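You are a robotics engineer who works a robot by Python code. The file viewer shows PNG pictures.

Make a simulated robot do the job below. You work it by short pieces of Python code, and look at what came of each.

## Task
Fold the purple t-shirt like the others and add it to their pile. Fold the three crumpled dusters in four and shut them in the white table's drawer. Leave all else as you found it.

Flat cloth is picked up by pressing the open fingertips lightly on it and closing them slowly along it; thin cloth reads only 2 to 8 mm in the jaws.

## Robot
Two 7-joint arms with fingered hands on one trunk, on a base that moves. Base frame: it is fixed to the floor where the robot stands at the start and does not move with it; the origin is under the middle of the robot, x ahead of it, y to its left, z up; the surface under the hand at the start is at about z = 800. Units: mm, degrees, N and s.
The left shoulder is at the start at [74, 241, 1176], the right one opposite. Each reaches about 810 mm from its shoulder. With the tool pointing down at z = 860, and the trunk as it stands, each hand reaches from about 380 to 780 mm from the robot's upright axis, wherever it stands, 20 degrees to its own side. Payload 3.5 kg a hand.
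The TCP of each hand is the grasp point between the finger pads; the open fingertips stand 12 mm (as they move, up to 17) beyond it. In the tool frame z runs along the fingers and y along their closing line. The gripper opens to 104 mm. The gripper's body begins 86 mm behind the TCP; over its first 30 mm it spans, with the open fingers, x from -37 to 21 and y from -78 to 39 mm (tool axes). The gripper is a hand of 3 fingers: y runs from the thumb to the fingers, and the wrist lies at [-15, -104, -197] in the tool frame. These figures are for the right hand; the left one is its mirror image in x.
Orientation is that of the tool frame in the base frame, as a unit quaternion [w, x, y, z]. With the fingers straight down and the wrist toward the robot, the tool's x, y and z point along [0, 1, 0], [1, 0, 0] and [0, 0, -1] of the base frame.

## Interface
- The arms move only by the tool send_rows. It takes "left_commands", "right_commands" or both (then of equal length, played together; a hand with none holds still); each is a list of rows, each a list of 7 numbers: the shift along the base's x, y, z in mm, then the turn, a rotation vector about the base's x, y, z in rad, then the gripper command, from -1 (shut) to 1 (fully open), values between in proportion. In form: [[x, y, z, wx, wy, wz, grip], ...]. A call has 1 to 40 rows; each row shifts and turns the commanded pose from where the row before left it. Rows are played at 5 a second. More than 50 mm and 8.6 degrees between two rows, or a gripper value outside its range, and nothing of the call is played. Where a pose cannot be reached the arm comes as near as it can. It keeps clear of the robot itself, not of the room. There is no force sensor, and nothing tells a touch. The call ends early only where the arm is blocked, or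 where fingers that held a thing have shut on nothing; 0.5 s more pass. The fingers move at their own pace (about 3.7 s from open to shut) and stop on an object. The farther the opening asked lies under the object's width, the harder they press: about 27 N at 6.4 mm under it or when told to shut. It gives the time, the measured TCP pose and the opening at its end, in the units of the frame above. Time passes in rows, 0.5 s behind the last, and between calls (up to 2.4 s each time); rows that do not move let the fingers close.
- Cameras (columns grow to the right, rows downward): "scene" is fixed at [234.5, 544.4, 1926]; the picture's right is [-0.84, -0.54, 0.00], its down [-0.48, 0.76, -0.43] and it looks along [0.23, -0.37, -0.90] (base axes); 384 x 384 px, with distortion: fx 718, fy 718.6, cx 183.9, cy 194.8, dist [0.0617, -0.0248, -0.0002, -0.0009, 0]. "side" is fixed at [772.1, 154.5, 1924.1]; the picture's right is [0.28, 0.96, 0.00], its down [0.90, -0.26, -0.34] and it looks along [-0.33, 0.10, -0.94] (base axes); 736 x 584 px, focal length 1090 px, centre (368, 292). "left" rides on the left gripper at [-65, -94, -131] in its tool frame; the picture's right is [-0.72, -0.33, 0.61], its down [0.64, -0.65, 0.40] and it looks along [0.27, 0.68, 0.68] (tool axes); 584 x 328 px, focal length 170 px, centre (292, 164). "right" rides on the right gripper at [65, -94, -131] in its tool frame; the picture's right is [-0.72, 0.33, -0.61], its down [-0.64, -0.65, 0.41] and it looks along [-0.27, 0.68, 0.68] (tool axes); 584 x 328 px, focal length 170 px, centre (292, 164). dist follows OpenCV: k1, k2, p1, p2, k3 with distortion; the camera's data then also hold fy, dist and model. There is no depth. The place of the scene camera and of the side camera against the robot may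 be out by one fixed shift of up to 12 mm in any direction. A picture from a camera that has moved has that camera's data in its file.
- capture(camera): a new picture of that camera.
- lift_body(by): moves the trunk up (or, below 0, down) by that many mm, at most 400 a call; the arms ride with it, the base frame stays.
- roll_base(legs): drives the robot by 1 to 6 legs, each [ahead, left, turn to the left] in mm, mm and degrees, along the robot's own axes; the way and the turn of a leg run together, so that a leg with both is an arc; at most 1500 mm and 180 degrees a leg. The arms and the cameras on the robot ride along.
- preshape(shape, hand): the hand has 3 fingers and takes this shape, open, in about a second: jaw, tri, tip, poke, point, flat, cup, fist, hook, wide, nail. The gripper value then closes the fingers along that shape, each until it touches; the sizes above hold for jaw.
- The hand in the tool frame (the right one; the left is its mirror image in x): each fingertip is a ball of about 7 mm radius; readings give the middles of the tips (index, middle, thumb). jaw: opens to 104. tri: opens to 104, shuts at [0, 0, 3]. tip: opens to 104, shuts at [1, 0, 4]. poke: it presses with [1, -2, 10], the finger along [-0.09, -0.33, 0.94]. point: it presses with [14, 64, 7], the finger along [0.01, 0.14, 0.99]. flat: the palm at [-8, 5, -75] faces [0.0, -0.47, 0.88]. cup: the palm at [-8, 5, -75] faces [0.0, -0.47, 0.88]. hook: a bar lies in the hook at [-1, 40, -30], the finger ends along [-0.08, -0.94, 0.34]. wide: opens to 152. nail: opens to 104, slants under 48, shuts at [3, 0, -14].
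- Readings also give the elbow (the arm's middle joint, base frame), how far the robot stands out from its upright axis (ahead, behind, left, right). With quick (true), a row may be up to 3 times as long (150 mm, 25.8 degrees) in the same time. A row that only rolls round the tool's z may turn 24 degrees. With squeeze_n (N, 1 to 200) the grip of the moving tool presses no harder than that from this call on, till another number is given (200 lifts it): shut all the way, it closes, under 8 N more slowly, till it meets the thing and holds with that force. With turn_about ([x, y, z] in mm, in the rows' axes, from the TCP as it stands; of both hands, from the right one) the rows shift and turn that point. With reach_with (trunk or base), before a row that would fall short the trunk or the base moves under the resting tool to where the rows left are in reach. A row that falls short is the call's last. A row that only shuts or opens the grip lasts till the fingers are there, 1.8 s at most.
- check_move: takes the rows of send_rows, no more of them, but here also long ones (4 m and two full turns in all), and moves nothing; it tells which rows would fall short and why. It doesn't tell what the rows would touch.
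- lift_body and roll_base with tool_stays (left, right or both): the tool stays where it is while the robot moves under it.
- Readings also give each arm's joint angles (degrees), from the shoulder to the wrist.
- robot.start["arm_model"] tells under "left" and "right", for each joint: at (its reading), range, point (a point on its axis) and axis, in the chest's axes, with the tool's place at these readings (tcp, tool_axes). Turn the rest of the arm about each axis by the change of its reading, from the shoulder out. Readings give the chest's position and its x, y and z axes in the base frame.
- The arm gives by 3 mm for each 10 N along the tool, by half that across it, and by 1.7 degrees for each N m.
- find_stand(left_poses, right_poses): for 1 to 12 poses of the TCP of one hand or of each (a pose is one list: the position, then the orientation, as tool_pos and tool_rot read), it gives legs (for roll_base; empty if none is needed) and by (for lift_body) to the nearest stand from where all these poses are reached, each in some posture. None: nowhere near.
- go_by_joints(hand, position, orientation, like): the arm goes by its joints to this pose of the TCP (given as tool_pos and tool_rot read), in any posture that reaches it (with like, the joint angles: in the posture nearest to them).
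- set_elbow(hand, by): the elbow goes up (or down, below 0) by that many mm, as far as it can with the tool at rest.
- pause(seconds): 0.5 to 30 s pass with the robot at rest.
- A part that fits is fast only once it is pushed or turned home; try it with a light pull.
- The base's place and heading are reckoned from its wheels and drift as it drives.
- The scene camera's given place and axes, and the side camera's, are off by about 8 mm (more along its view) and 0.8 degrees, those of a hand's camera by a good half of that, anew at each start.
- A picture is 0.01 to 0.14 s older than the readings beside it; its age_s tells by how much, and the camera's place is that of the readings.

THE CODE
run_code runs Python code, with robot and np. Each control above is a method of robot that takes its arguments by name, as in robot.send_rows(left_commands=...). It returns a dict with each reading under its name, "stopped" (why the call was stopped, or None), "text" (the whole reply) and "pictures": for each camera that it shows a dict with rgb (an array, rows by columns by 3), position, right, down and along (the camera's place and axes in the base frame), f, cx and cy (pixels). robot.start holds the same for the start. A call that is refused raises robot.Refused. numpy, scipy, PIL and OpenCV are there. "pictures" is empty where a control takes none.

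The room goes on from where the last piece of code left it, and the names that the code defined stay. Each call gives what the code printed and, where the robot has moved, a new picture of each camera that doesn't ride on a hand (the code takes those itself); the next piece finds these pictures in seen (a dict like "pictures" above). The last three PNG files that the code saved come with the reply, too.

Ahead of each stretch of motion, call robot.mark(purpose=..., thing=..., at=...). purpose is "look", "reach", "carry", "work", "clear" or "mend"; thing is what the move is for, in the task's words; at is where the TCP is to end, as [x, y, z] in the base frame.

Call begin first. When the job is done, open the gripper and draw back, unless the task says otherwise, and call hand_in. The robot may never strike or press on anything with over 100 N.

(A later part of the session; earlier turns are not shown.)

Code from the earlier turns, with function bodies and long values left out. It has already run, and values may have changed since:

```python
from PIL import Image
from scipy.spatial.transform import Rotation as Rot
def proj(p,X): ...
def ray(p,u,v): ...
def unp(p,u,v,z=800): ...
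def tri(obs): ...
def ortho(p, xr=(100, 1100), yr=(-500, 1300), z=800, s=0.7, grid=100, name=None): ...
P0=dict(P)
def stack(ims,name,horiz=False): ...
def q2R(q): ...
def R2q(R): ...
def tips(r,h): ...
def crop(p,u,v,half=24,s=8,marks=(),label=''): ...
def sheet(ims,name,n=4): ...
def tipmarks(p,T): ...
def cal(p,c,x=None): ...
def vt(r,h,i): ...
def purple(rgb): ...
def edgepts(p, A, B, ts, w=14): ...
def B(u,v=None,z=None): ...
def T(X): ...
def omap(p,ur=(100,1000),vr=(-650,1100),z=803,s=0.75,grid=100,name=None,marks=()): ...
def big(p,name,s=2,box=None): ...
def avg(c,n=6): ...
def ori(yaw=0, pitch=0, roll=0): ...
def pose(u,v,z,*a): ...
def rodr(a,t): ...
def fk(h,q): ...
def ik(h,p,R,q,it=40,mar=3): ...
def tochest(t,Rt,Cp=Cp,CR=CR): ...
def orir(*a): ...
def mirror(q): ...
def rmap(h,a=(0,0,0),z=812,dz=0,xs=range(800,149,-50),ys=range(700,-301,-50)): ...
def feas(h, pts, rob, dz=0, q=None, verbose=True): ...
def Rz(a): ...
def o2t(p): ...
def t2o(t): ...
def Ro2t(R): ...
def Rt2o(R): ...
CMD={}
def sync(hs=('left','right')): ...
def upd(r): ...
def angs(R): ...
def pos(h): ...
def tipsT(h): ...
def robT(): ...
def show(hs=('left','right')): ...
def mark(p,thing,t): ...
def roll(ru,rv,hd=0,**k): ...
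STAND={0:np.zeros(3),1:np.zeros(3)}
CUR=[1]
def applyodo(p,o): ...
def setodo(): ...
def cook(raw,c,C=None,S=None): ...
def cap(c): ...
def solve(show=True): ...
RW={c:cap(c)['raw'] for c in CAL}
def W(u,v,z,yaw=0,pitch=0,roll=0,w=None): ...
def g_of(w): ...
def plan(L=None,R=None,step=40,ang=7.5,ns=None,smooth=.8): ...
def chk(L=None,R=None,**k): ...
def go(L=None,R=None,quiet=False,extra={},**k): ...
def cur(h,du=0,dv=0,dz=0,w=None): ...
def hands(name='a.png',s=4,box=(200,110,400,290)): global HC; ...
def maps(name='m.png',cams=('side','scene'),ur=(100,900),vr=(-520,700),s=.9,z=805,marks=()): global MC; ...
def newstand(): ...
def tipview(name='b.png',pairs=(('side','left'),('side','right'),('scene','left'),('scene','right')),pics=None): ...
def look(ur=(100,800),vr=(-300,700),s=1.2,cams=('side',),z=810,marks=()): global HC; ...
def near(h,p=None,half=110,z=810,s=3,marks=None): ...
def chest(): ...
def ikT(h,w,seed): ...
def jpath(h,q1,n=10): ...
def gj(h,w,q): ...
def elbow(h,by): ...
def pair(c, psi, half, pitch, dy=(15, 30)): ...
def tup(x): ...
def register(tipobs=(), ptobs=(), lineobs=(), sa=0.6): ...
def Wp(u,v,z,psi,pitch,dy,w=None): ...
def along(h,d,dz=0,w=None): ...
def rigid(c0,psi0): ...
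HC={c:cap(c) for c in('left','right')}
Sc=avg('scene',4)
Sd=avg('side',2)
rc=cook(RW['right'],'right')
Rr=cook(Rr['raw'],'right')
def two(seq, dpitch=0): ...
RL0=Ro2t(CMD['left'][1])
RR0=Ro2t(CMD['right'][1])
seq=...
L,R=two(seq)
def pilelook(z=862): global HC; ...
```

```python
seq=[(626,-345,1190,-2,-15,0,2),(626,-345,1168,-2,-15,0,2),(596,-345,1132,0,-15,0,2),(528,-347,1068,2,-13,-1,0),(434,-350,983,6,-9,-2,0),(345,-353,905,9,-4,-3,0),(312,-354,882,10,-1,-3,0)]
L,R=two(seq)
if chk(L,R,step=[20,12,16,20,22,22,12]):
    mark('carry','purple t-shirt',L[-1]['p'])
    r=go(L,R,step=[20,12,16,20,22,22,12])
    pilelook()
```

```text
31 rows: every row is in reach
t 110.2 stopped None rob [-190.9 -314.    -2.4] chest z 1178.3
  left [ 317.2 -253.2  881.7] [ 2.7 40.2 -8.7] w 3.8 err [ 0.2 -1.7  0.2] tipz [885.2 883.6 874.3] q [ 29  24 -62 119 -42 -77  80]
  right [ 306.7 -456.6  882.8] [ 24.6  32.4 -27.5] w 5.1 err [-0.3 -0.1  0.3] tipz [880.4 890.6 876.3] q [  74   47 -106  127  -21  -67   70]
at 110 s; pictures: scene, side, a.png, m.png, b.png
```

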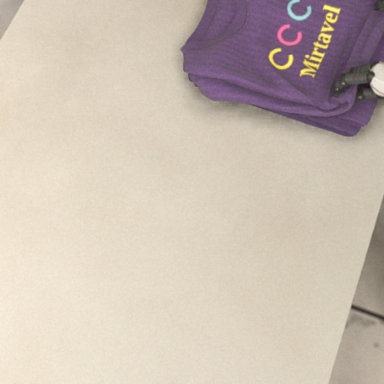

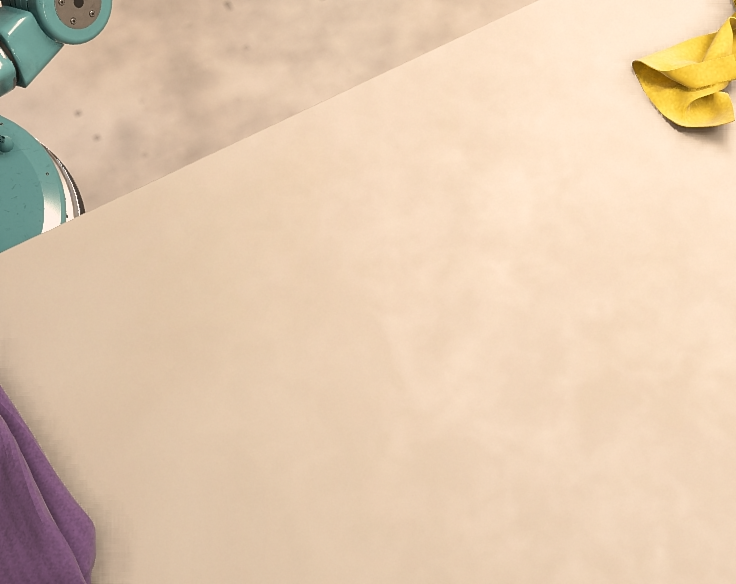

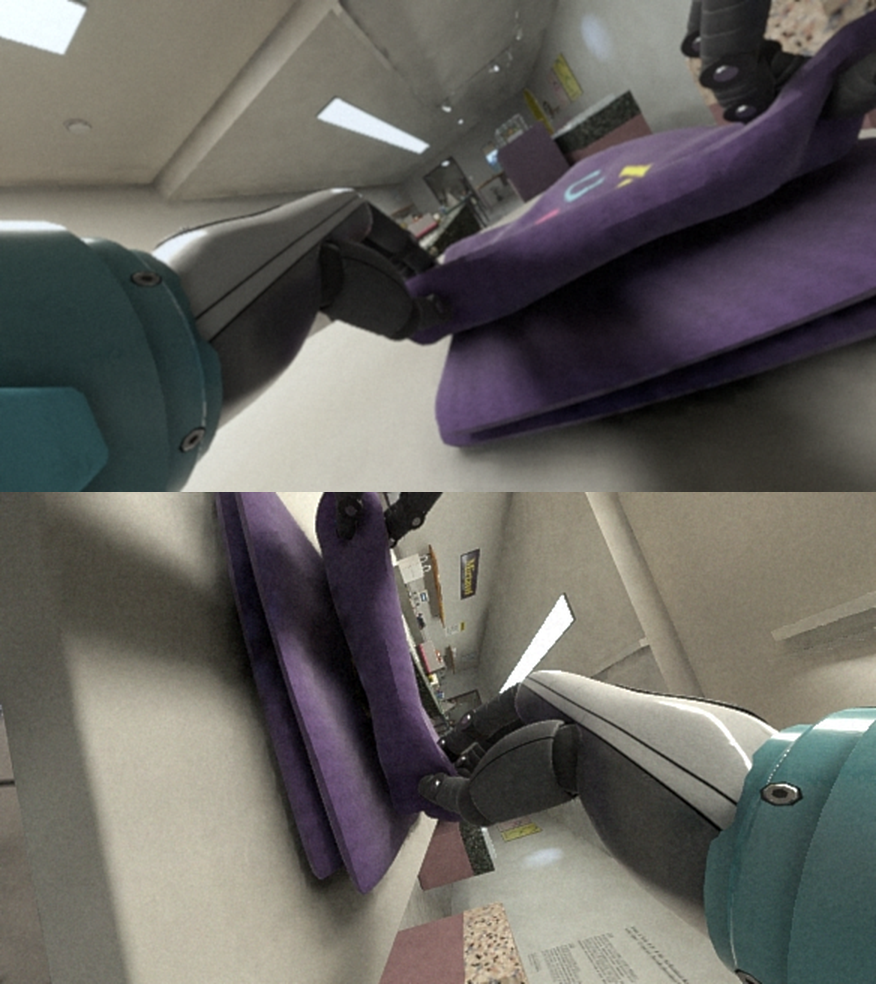

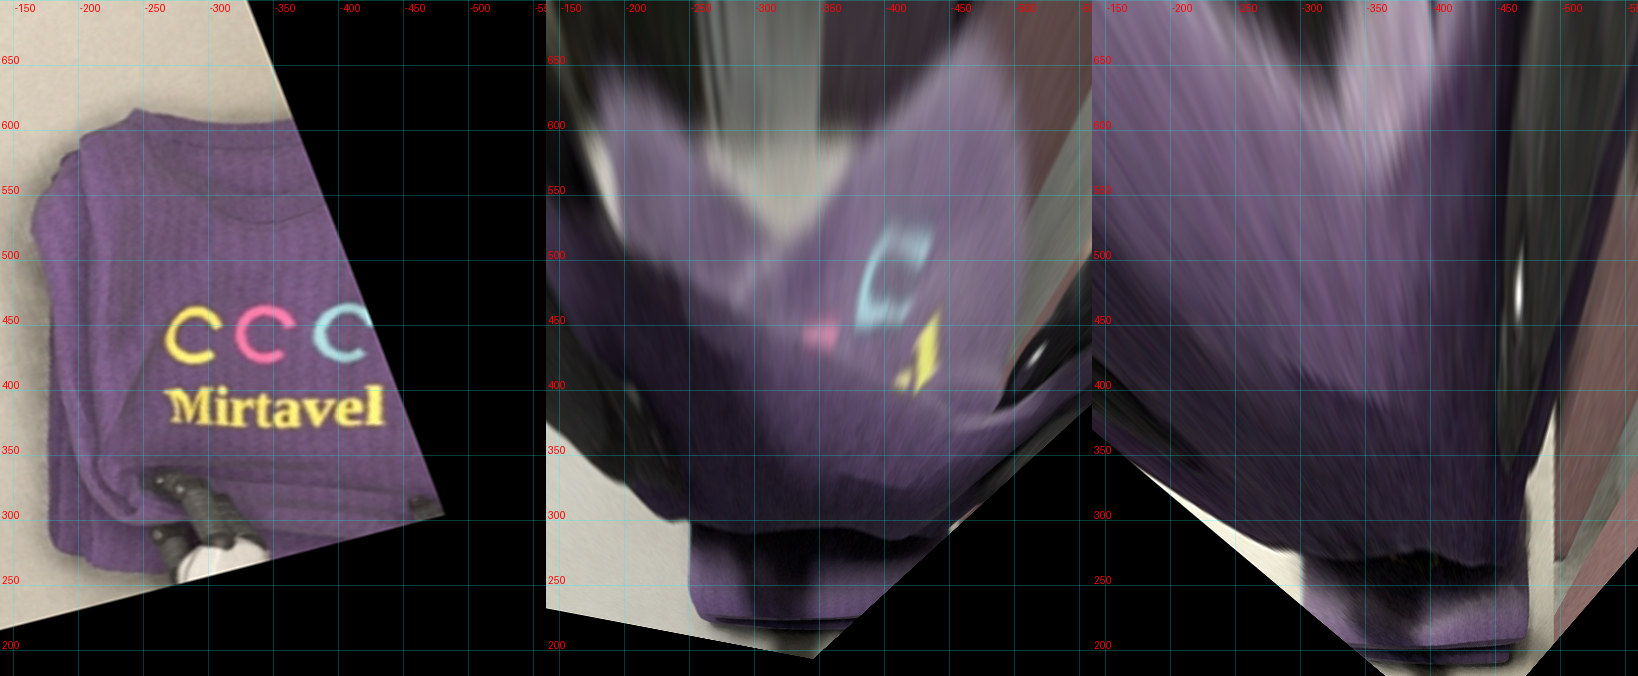

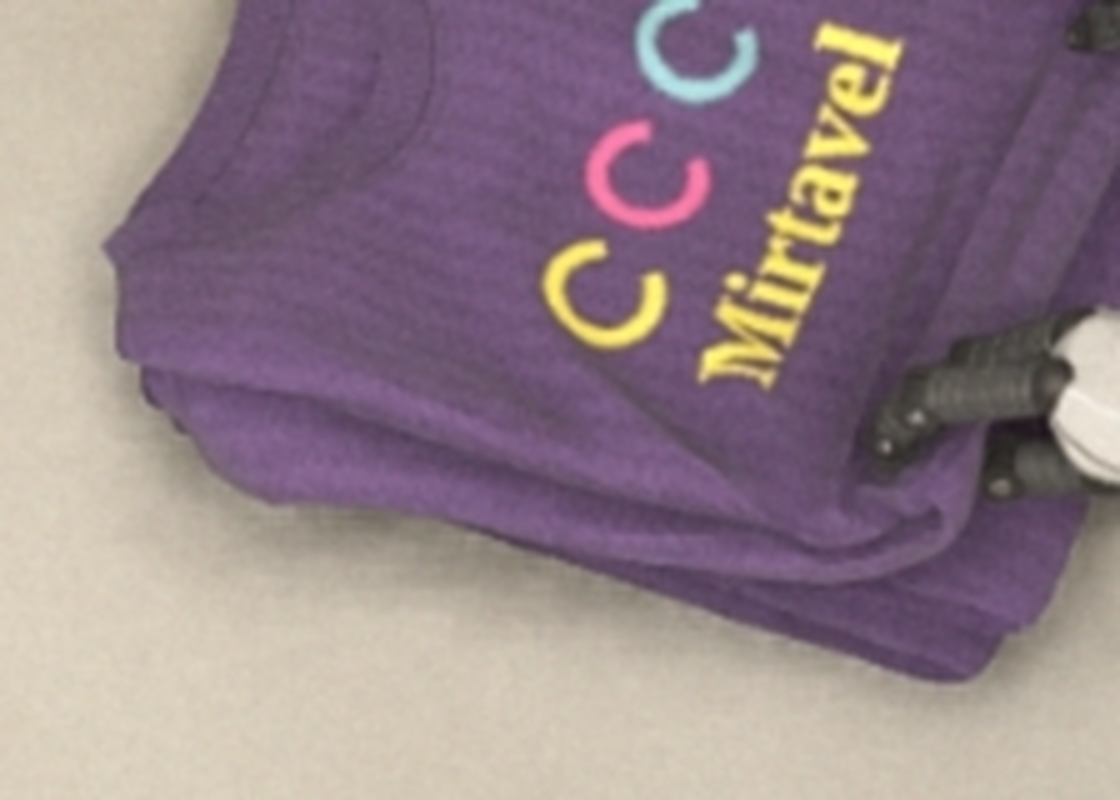

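```python
Sc=avg('scene',6);Sd=avg('side',4)
def enh(I,g=1.8):
    a=np.asarray(I).astype(float);return Image.fromarray(np.clip(255*(a/255*g)**.9,0,255).astype(np.uint8))
stack([enh(big(Sc,None,8,(170,30,290,130))),enh(big(Sd,None,4,(0,380,140,584)))],'a.png',True)
for a,b in[((214,100),(97,528)),((185,72),(70,584))]:
    Y,e=tri([(Sc,*a),(Sd,*b)]);print(T(Y).round(),np.round(e,1))
stack([omap(p,ur=(250,700),vr=(-400,-100),z=850,s=2,grid=50) for p in(Sc,Sd)],'m.png',True)
```

```text
[ 530. -180.  836.] [2.2 2.2]
[ 583. -208.  867.] [11.6 11.6]
at 110 s; pictures: a.png, m.png
```

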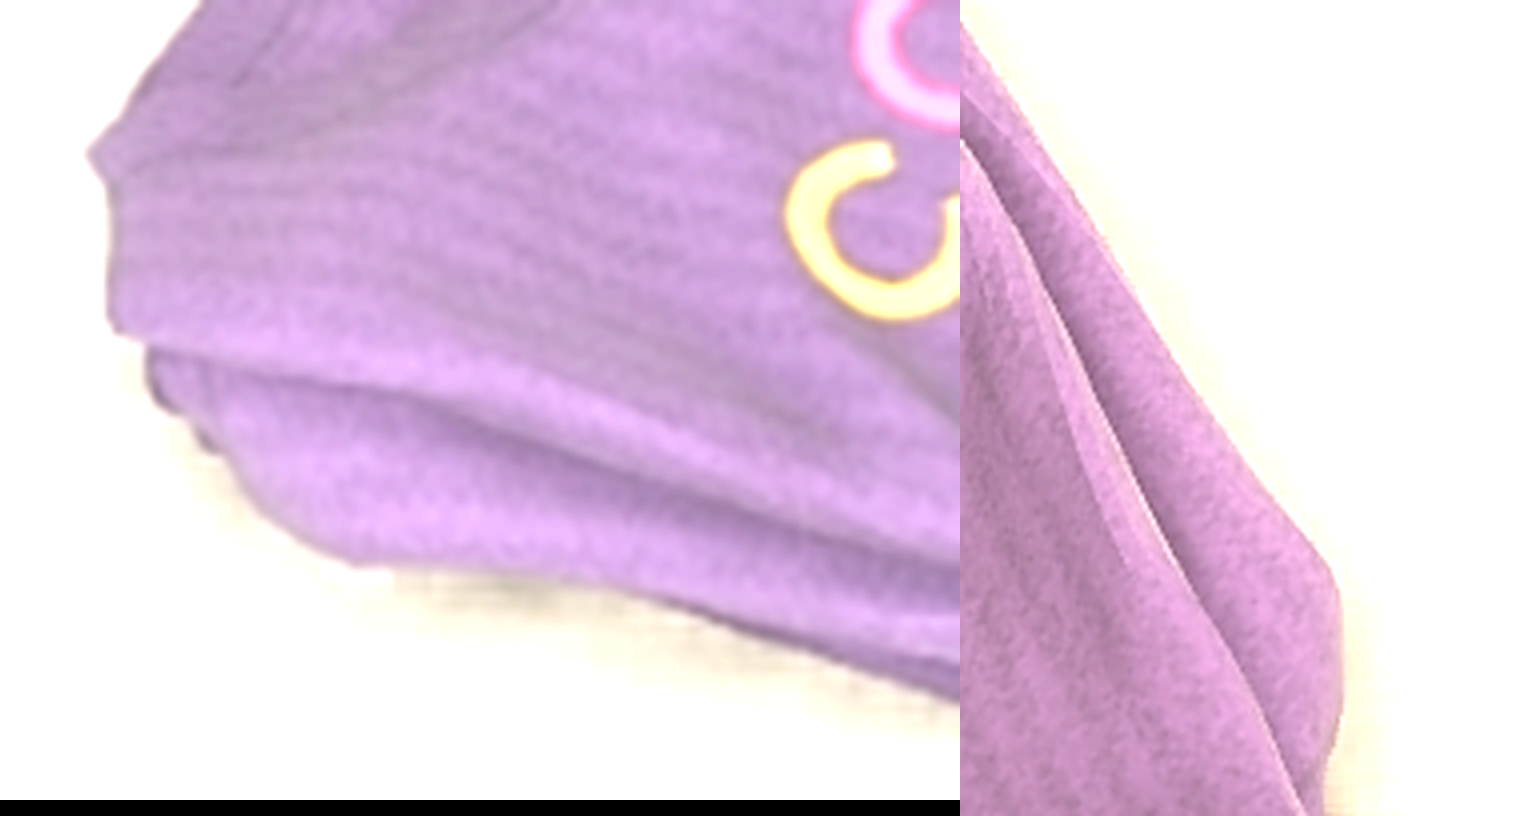

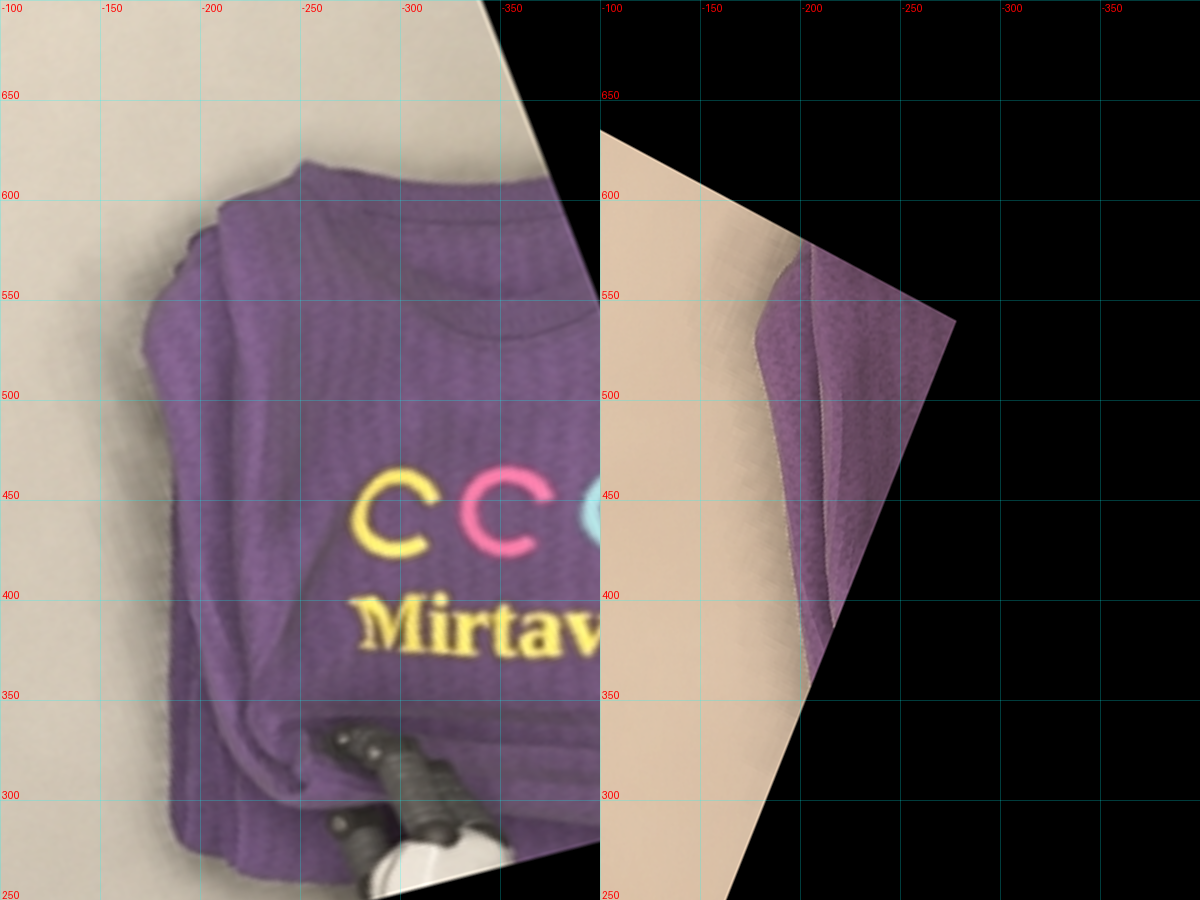

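```python
L,R=two([(290,-356,872,10,0,-3,0)])
mark('carry','purple t-shirt',L[-1]['p'])
r=go(L,R,step=8,quiet=True)
L,R=two([(290,-356,873,10,0,-3,0),(282,-356,874,10,0,-3,0),(225,-356,876,10,0,-3,0)])
for ws in(L,R):
    for w_,o in zip(ws,(20,30,34)):w_['w']=o
L+=[W(235,-225,925,0,30,w=40),W(330,-190,1000,-10,5,w=42)];R+=[W(235,-470,925,15,30,w=40),W(330,-500,1000,10,5,w=42)]
if chk(L,R,step=[10,10,15,28,35],ns=[3,2,1,1,1]):
    mark('clear','purple t-shirt',(330,-190,1000))
    r=go(L,R,step=[10,10,15,28,35],ns=[3,2,1,1,1])
pilelook()
```

```text
17 rows: right hand would fall short: row 12 (row 12: joint 4 at its end (1 is at the shoulder); short by 6.0 mm and 3.0 degrees; another posture of the arm reaches the last pose; with reach_with the robot looks for a place from which the rows are in reach)
at 112 s; pictures: scene, side, a.png, m.png, b.png
```

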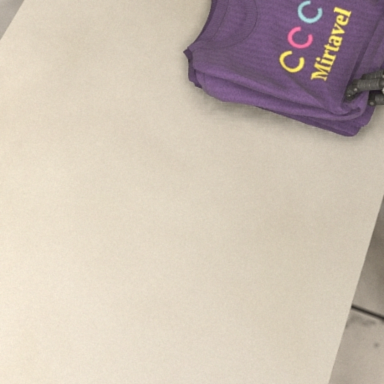

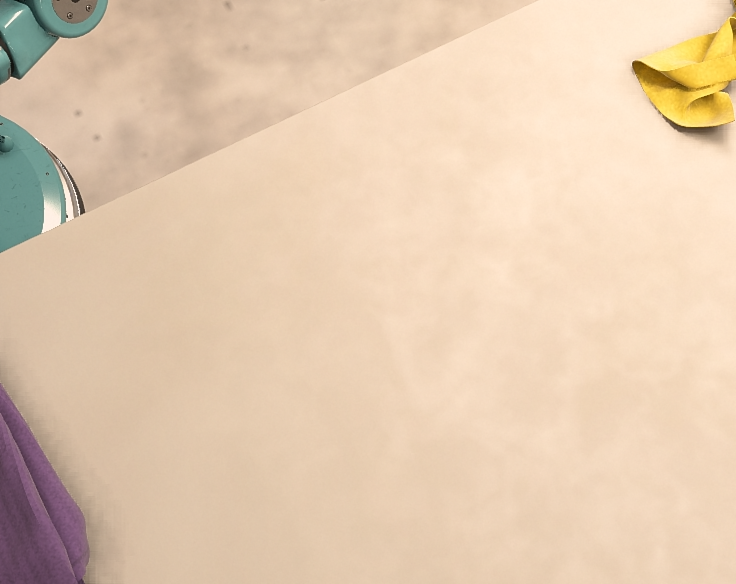

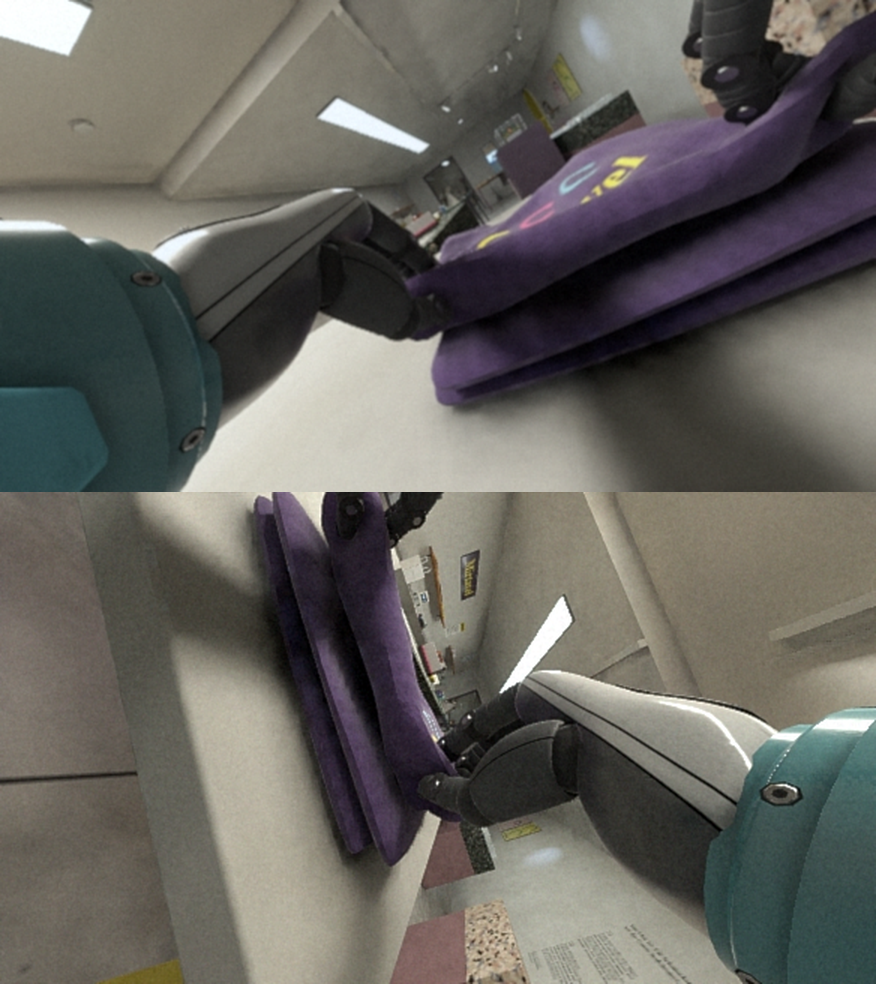

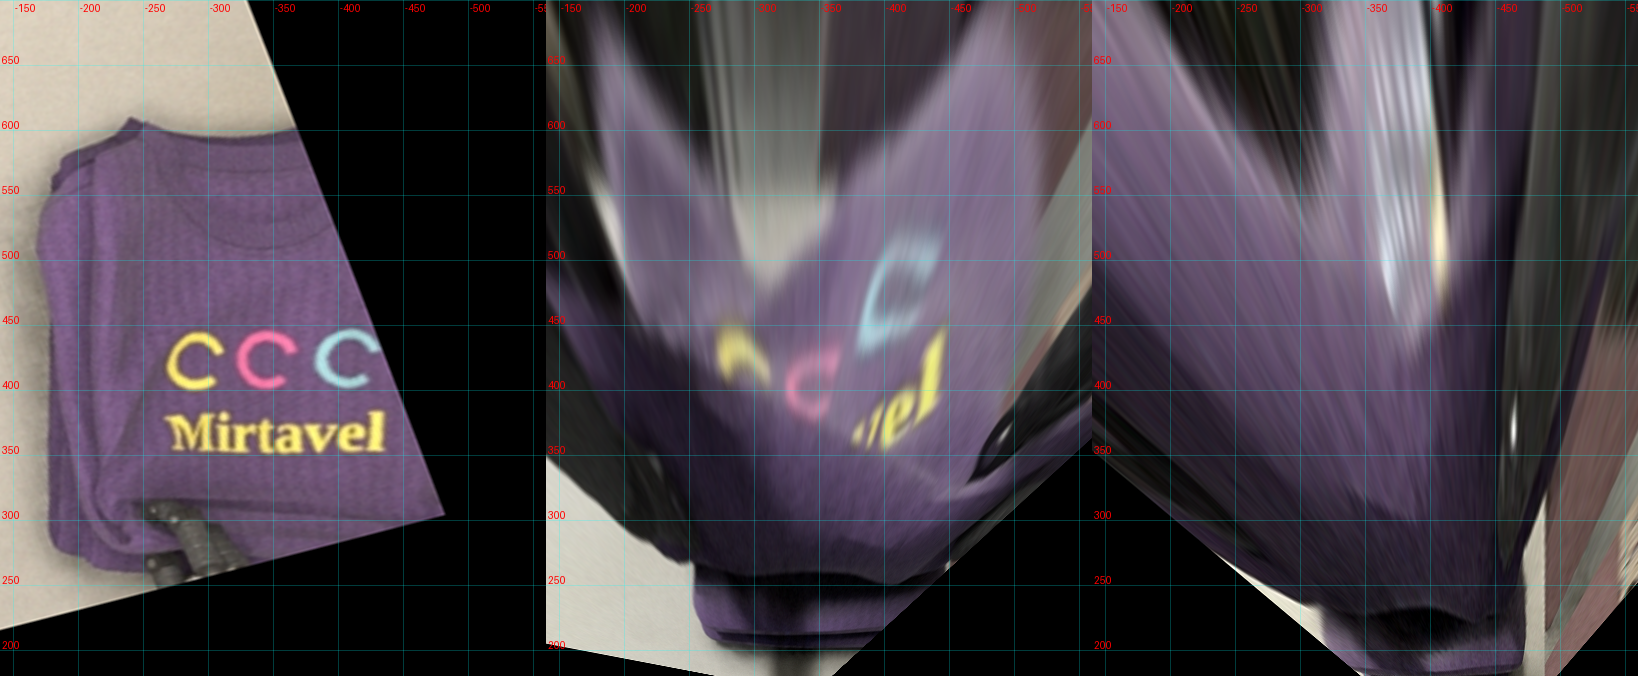

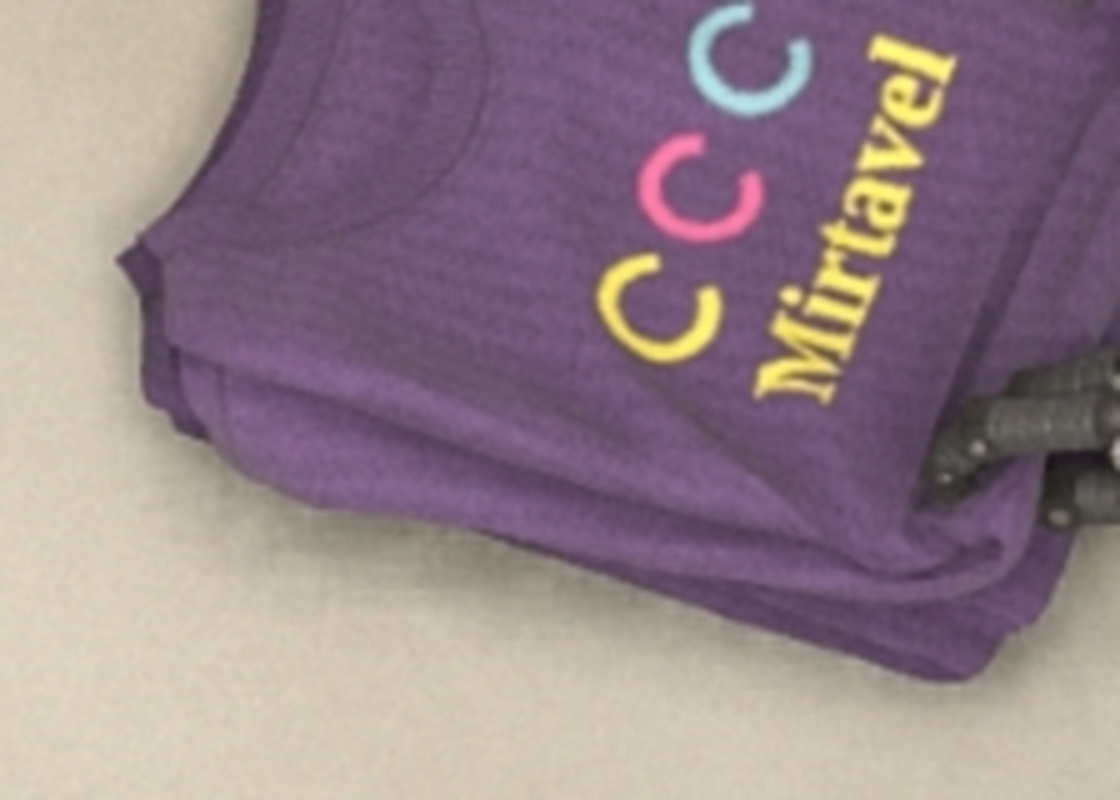

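```python
L,R=two([(290,-356,873,10,0,-3,0),(282,-356,874,10,0,-3,0),(225,-356,876,10,0,-3,0)])
for ws in(L,R):
    for w_,o in zip(ws,(20,30,34)):w_['w']=o
L+=[W(250,-215,925,0,28,w=40),W(350,-150,990,-15,5,w=42)];R+=[W(255,-510,925,12,22,w=40),W(350,-520,1000,10,0,w=42)]
if chk(L,R,step=[10,10,15,28,35],ns=[3,2,1,1,1]):
    mark('clear','purple t-shirt',(350,-150,990))
    r=go(L,R,step=[10,10,15,28,35],ns=[3,2,1,1,1])
    pilelook()
```

```text
18 rows: every row is in reach
t 116.5 stopped None rob [-191.  -314.    -2.4] chest z 1177.9
  left [ 349.9 -151.1  989.9] [-15.3   5.   -0. ] w 41.0 err [-0.1 -1.1 -0.1] tipz [988.8 988.1 984.3] q [ 53  33 -30 119  38 -96  32]
  right [ 349.6 -520.6 1000.8] [10.   0.   0.2] w 40.6 err [-0.4 -0.6  0.8] tipz [996.7 996.6 998. ] q [102  50 -90 110  64 -68  54]
at 117 s; pictures: scene, side, a.png, m.png, b.png
```

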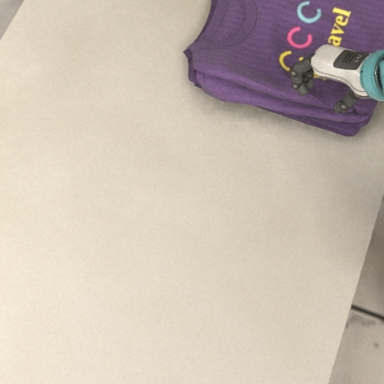

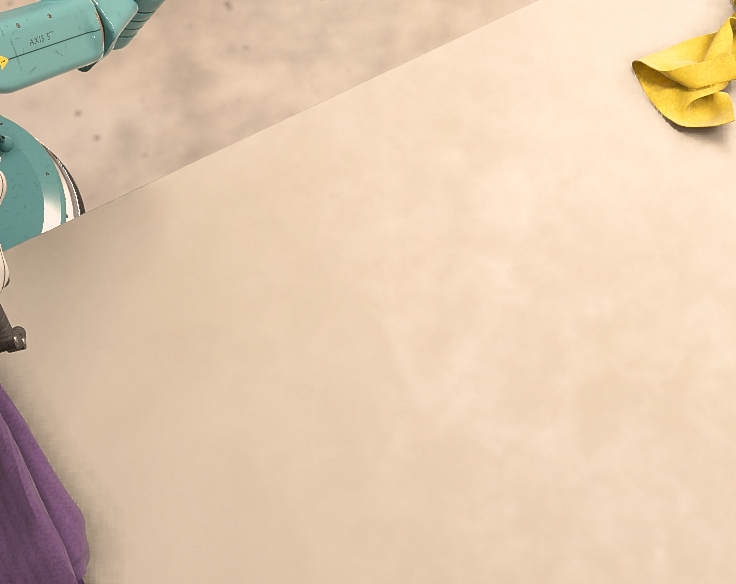

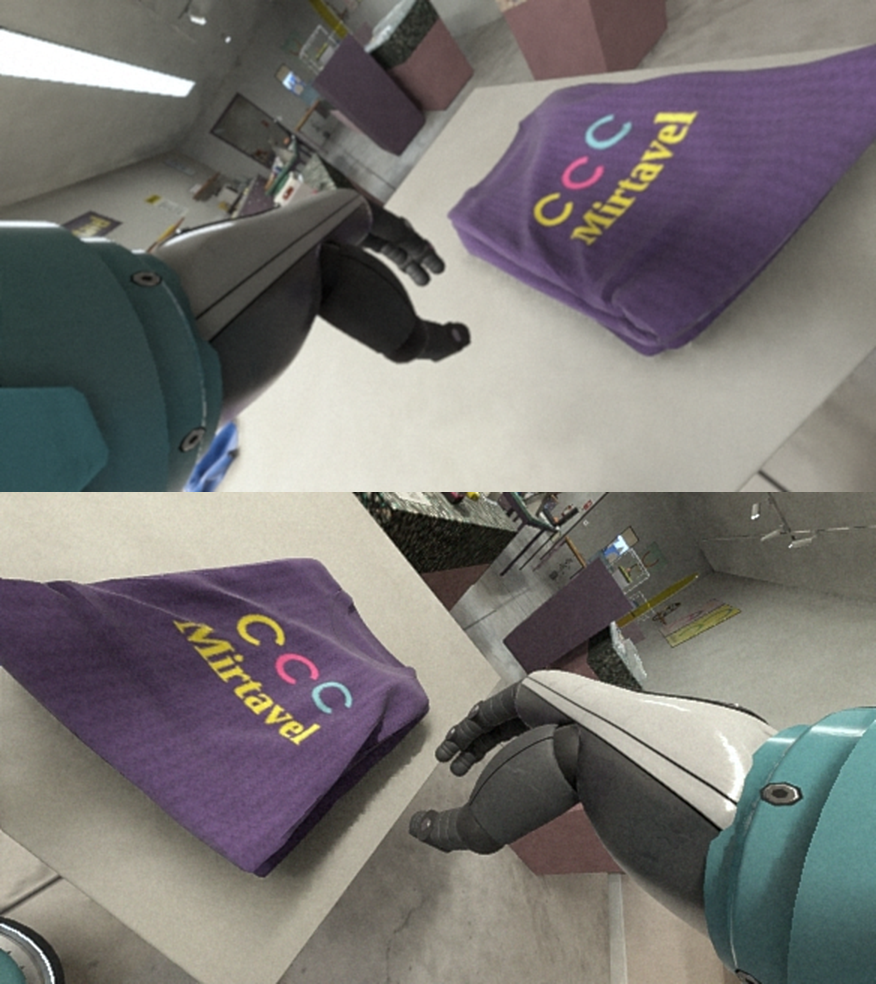

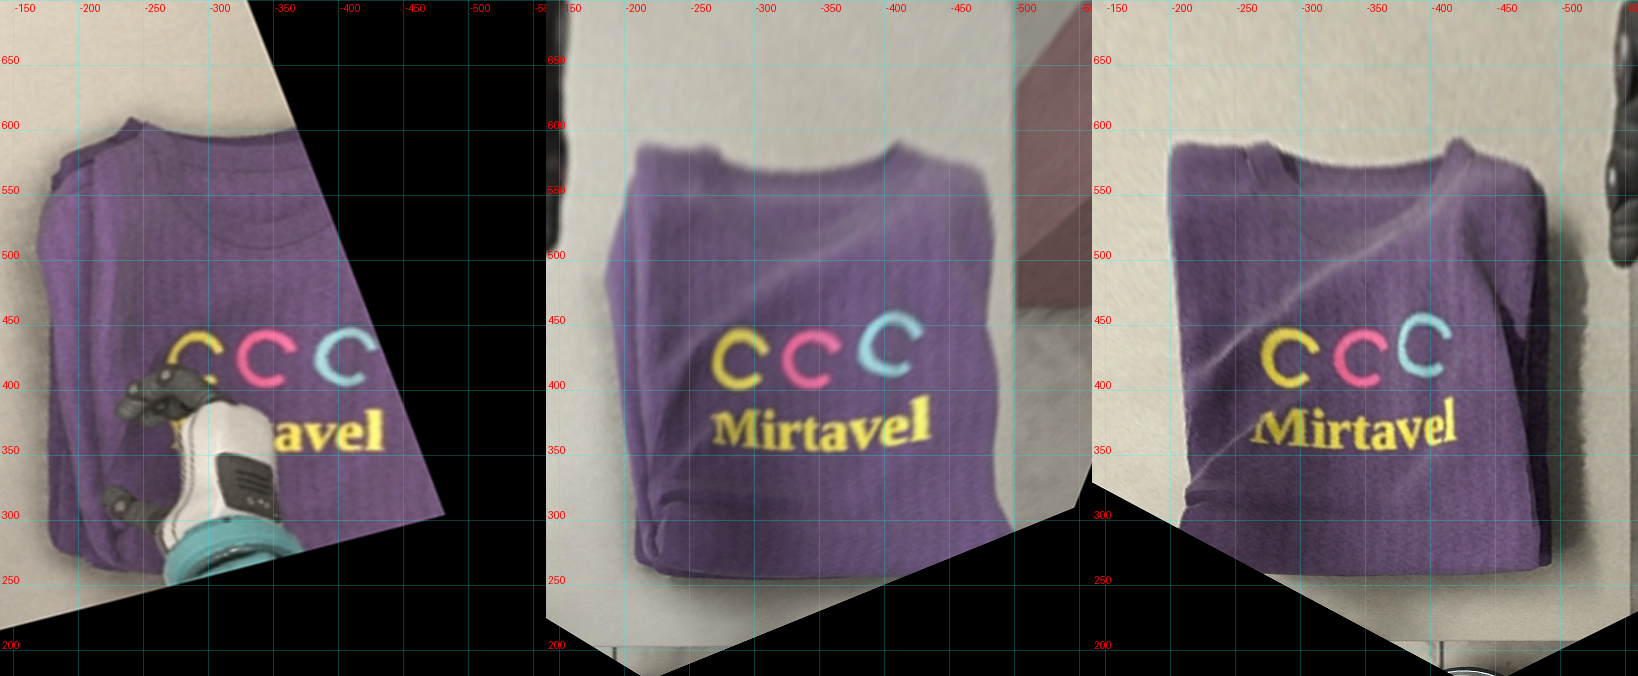

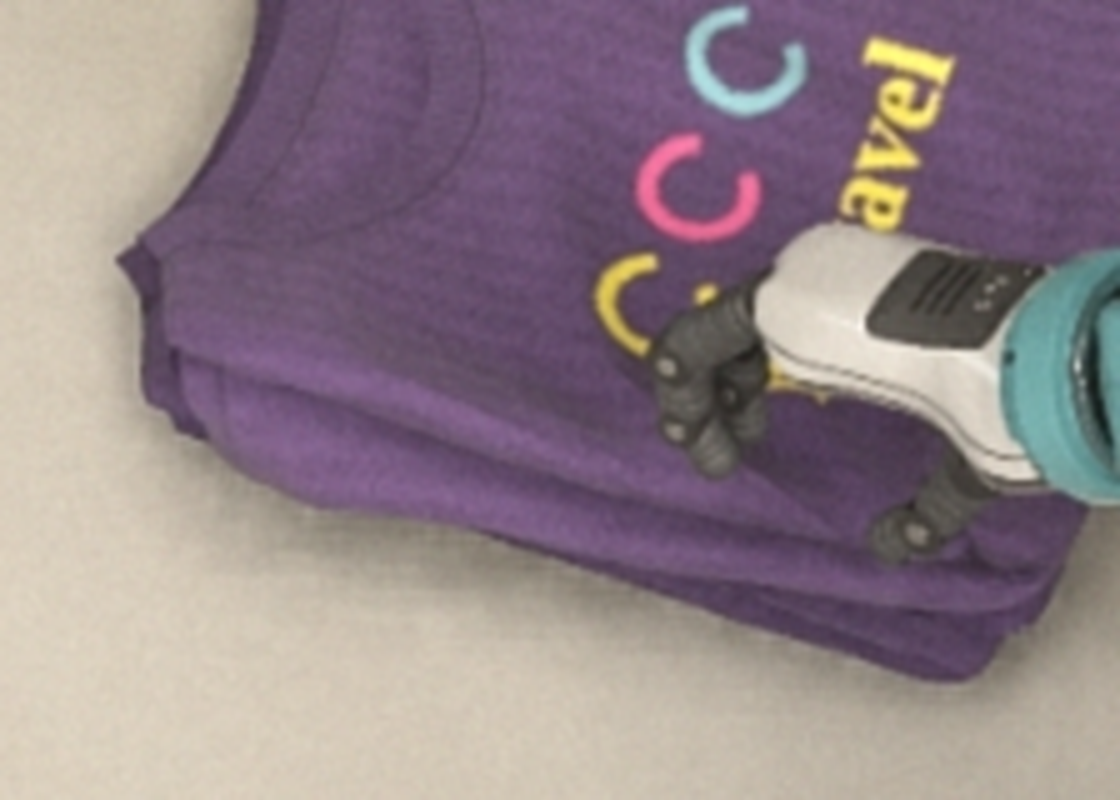

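```python
L=[W(480,-135,890,0,3,w=30),W(503,-152,834,0,3),W(503,-172,836,0,3),W(503,-199,852,0,3),W(500,-165,860,0,3),W(440,-120,960,-15,3)]
if chk(L,None,step=[40,20,10,7,17,40]):
    mark('work','purple t-shirt',(503,-199,852))
    r=go(L,None,step=[40,20,10,7,17,40])
    pilelook()
```

```text
24 rows: every row is in reach
t 121.8 stopped None rob [-190.9 -314.    -2.4] chest z 1179.0
  left [ 439.9 -121.1  959.8] [-15.2   3.    0.3] w 28.5 err [-0.1 -1.1 -0.2] tipz [957.7 957.7 955.4] q [ 59  30 -32  93  38 -83  18]
at 122 s; pictures: scene, side, a.png, m.png, b.png
```

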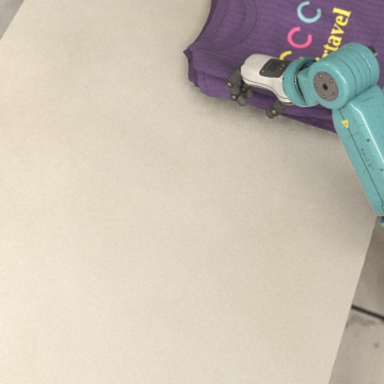

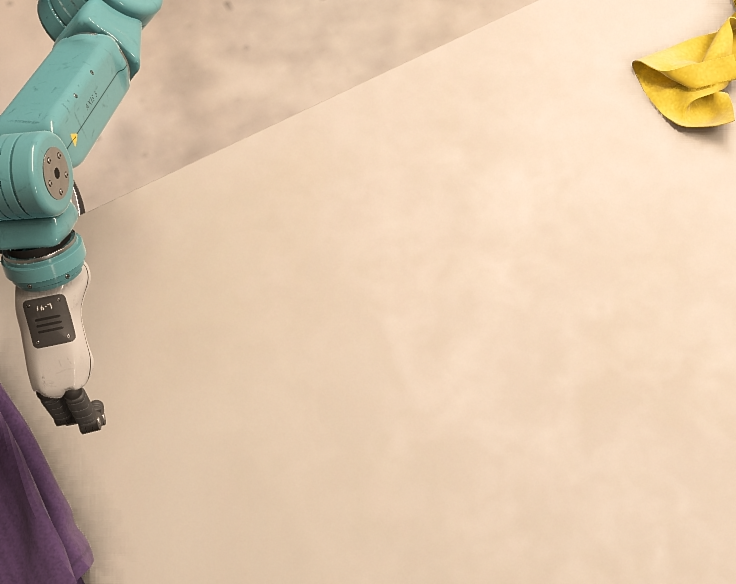

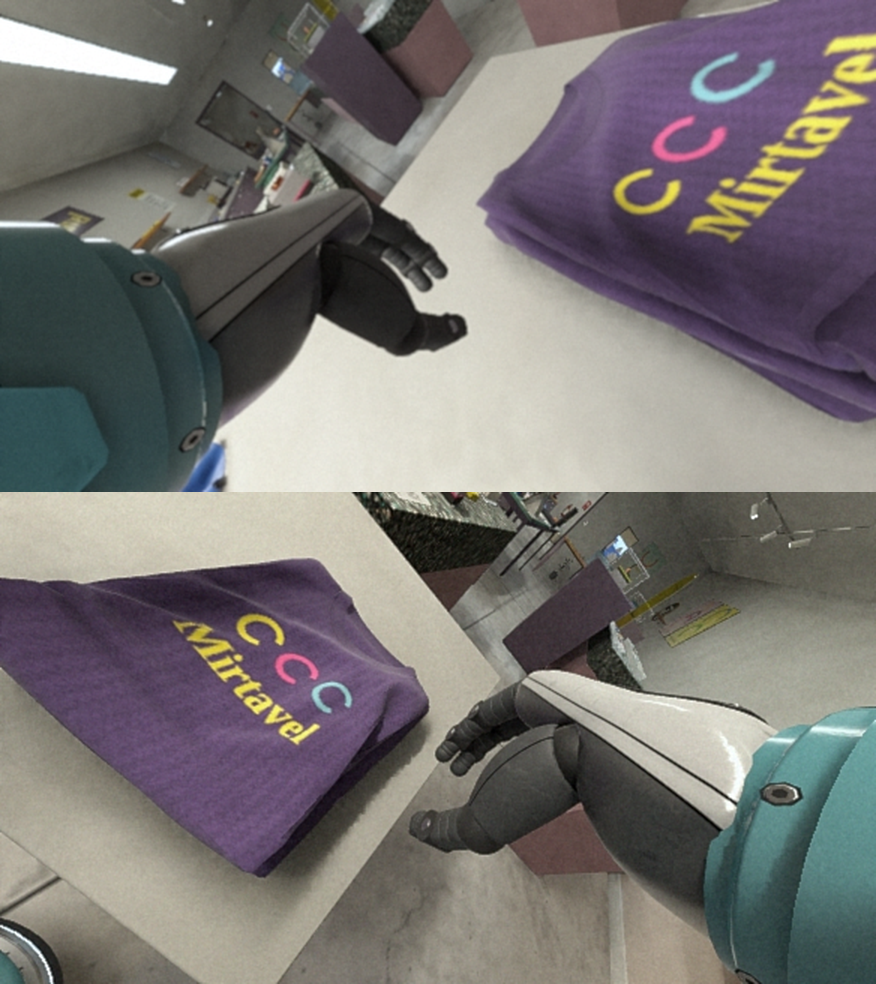

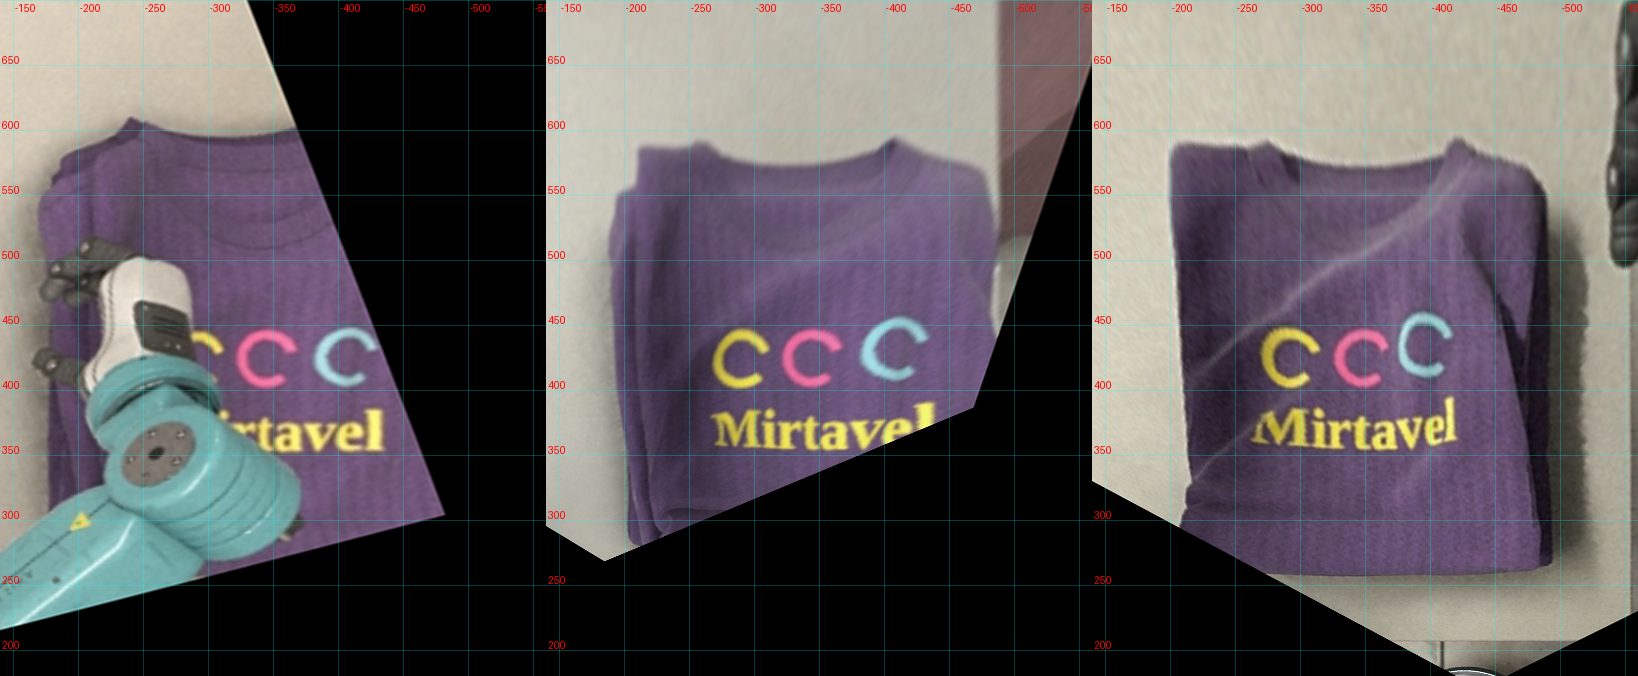

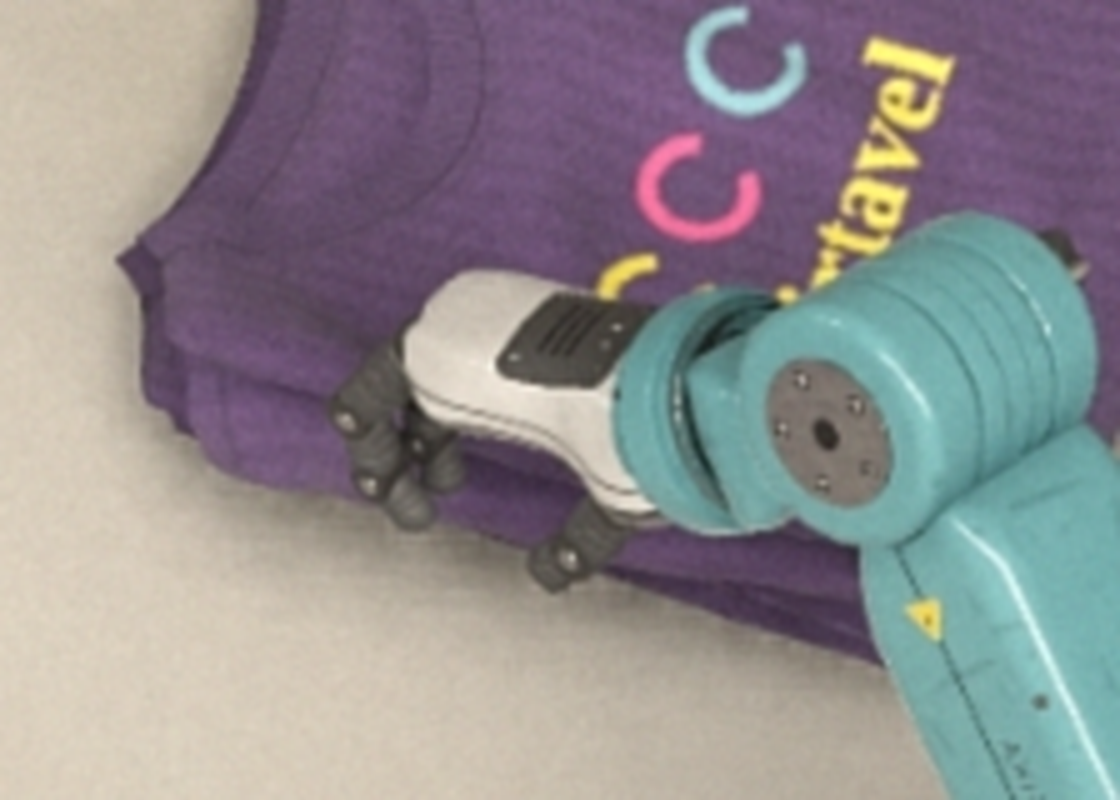

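```python
mark('reach','dusters',(560,640,960))
r=roll(-75,420,0);newstand()
HC={c:avg(c,4) for c in('left','right','side')};stack([big(HC['left'],None,2),big(HC['right'],None,2)],'a.png')
stack([omap(HC[c],ur=(180,980),vr=(450,1000),z=815,s=1.2,grid=50) for c in('left','right')],'m.png',True);tipview(pics=HC)
```

```text
t 125.9 stopped None rob [-8.230e+01  4.283e+02  3.000e-01] chest z 1179.0
  left [541.1 650.9 960.1] [-12.2   2.9   0.3] w 28.5 err [0. 0. 0.] tipz [958.  958.  955.7] q [ 59  30 -32  93  38 -83  18]
  right [ 471.6  247.2 1000.2] [12.9  0.1  0.2] w 40.6 err [0. 0. 0.] tipz [996.2 996.  997.3] q [102  50 -90 110  64 -68  54]
at 126 s; pictures: scene, side, a.png, m.png, b.png
```

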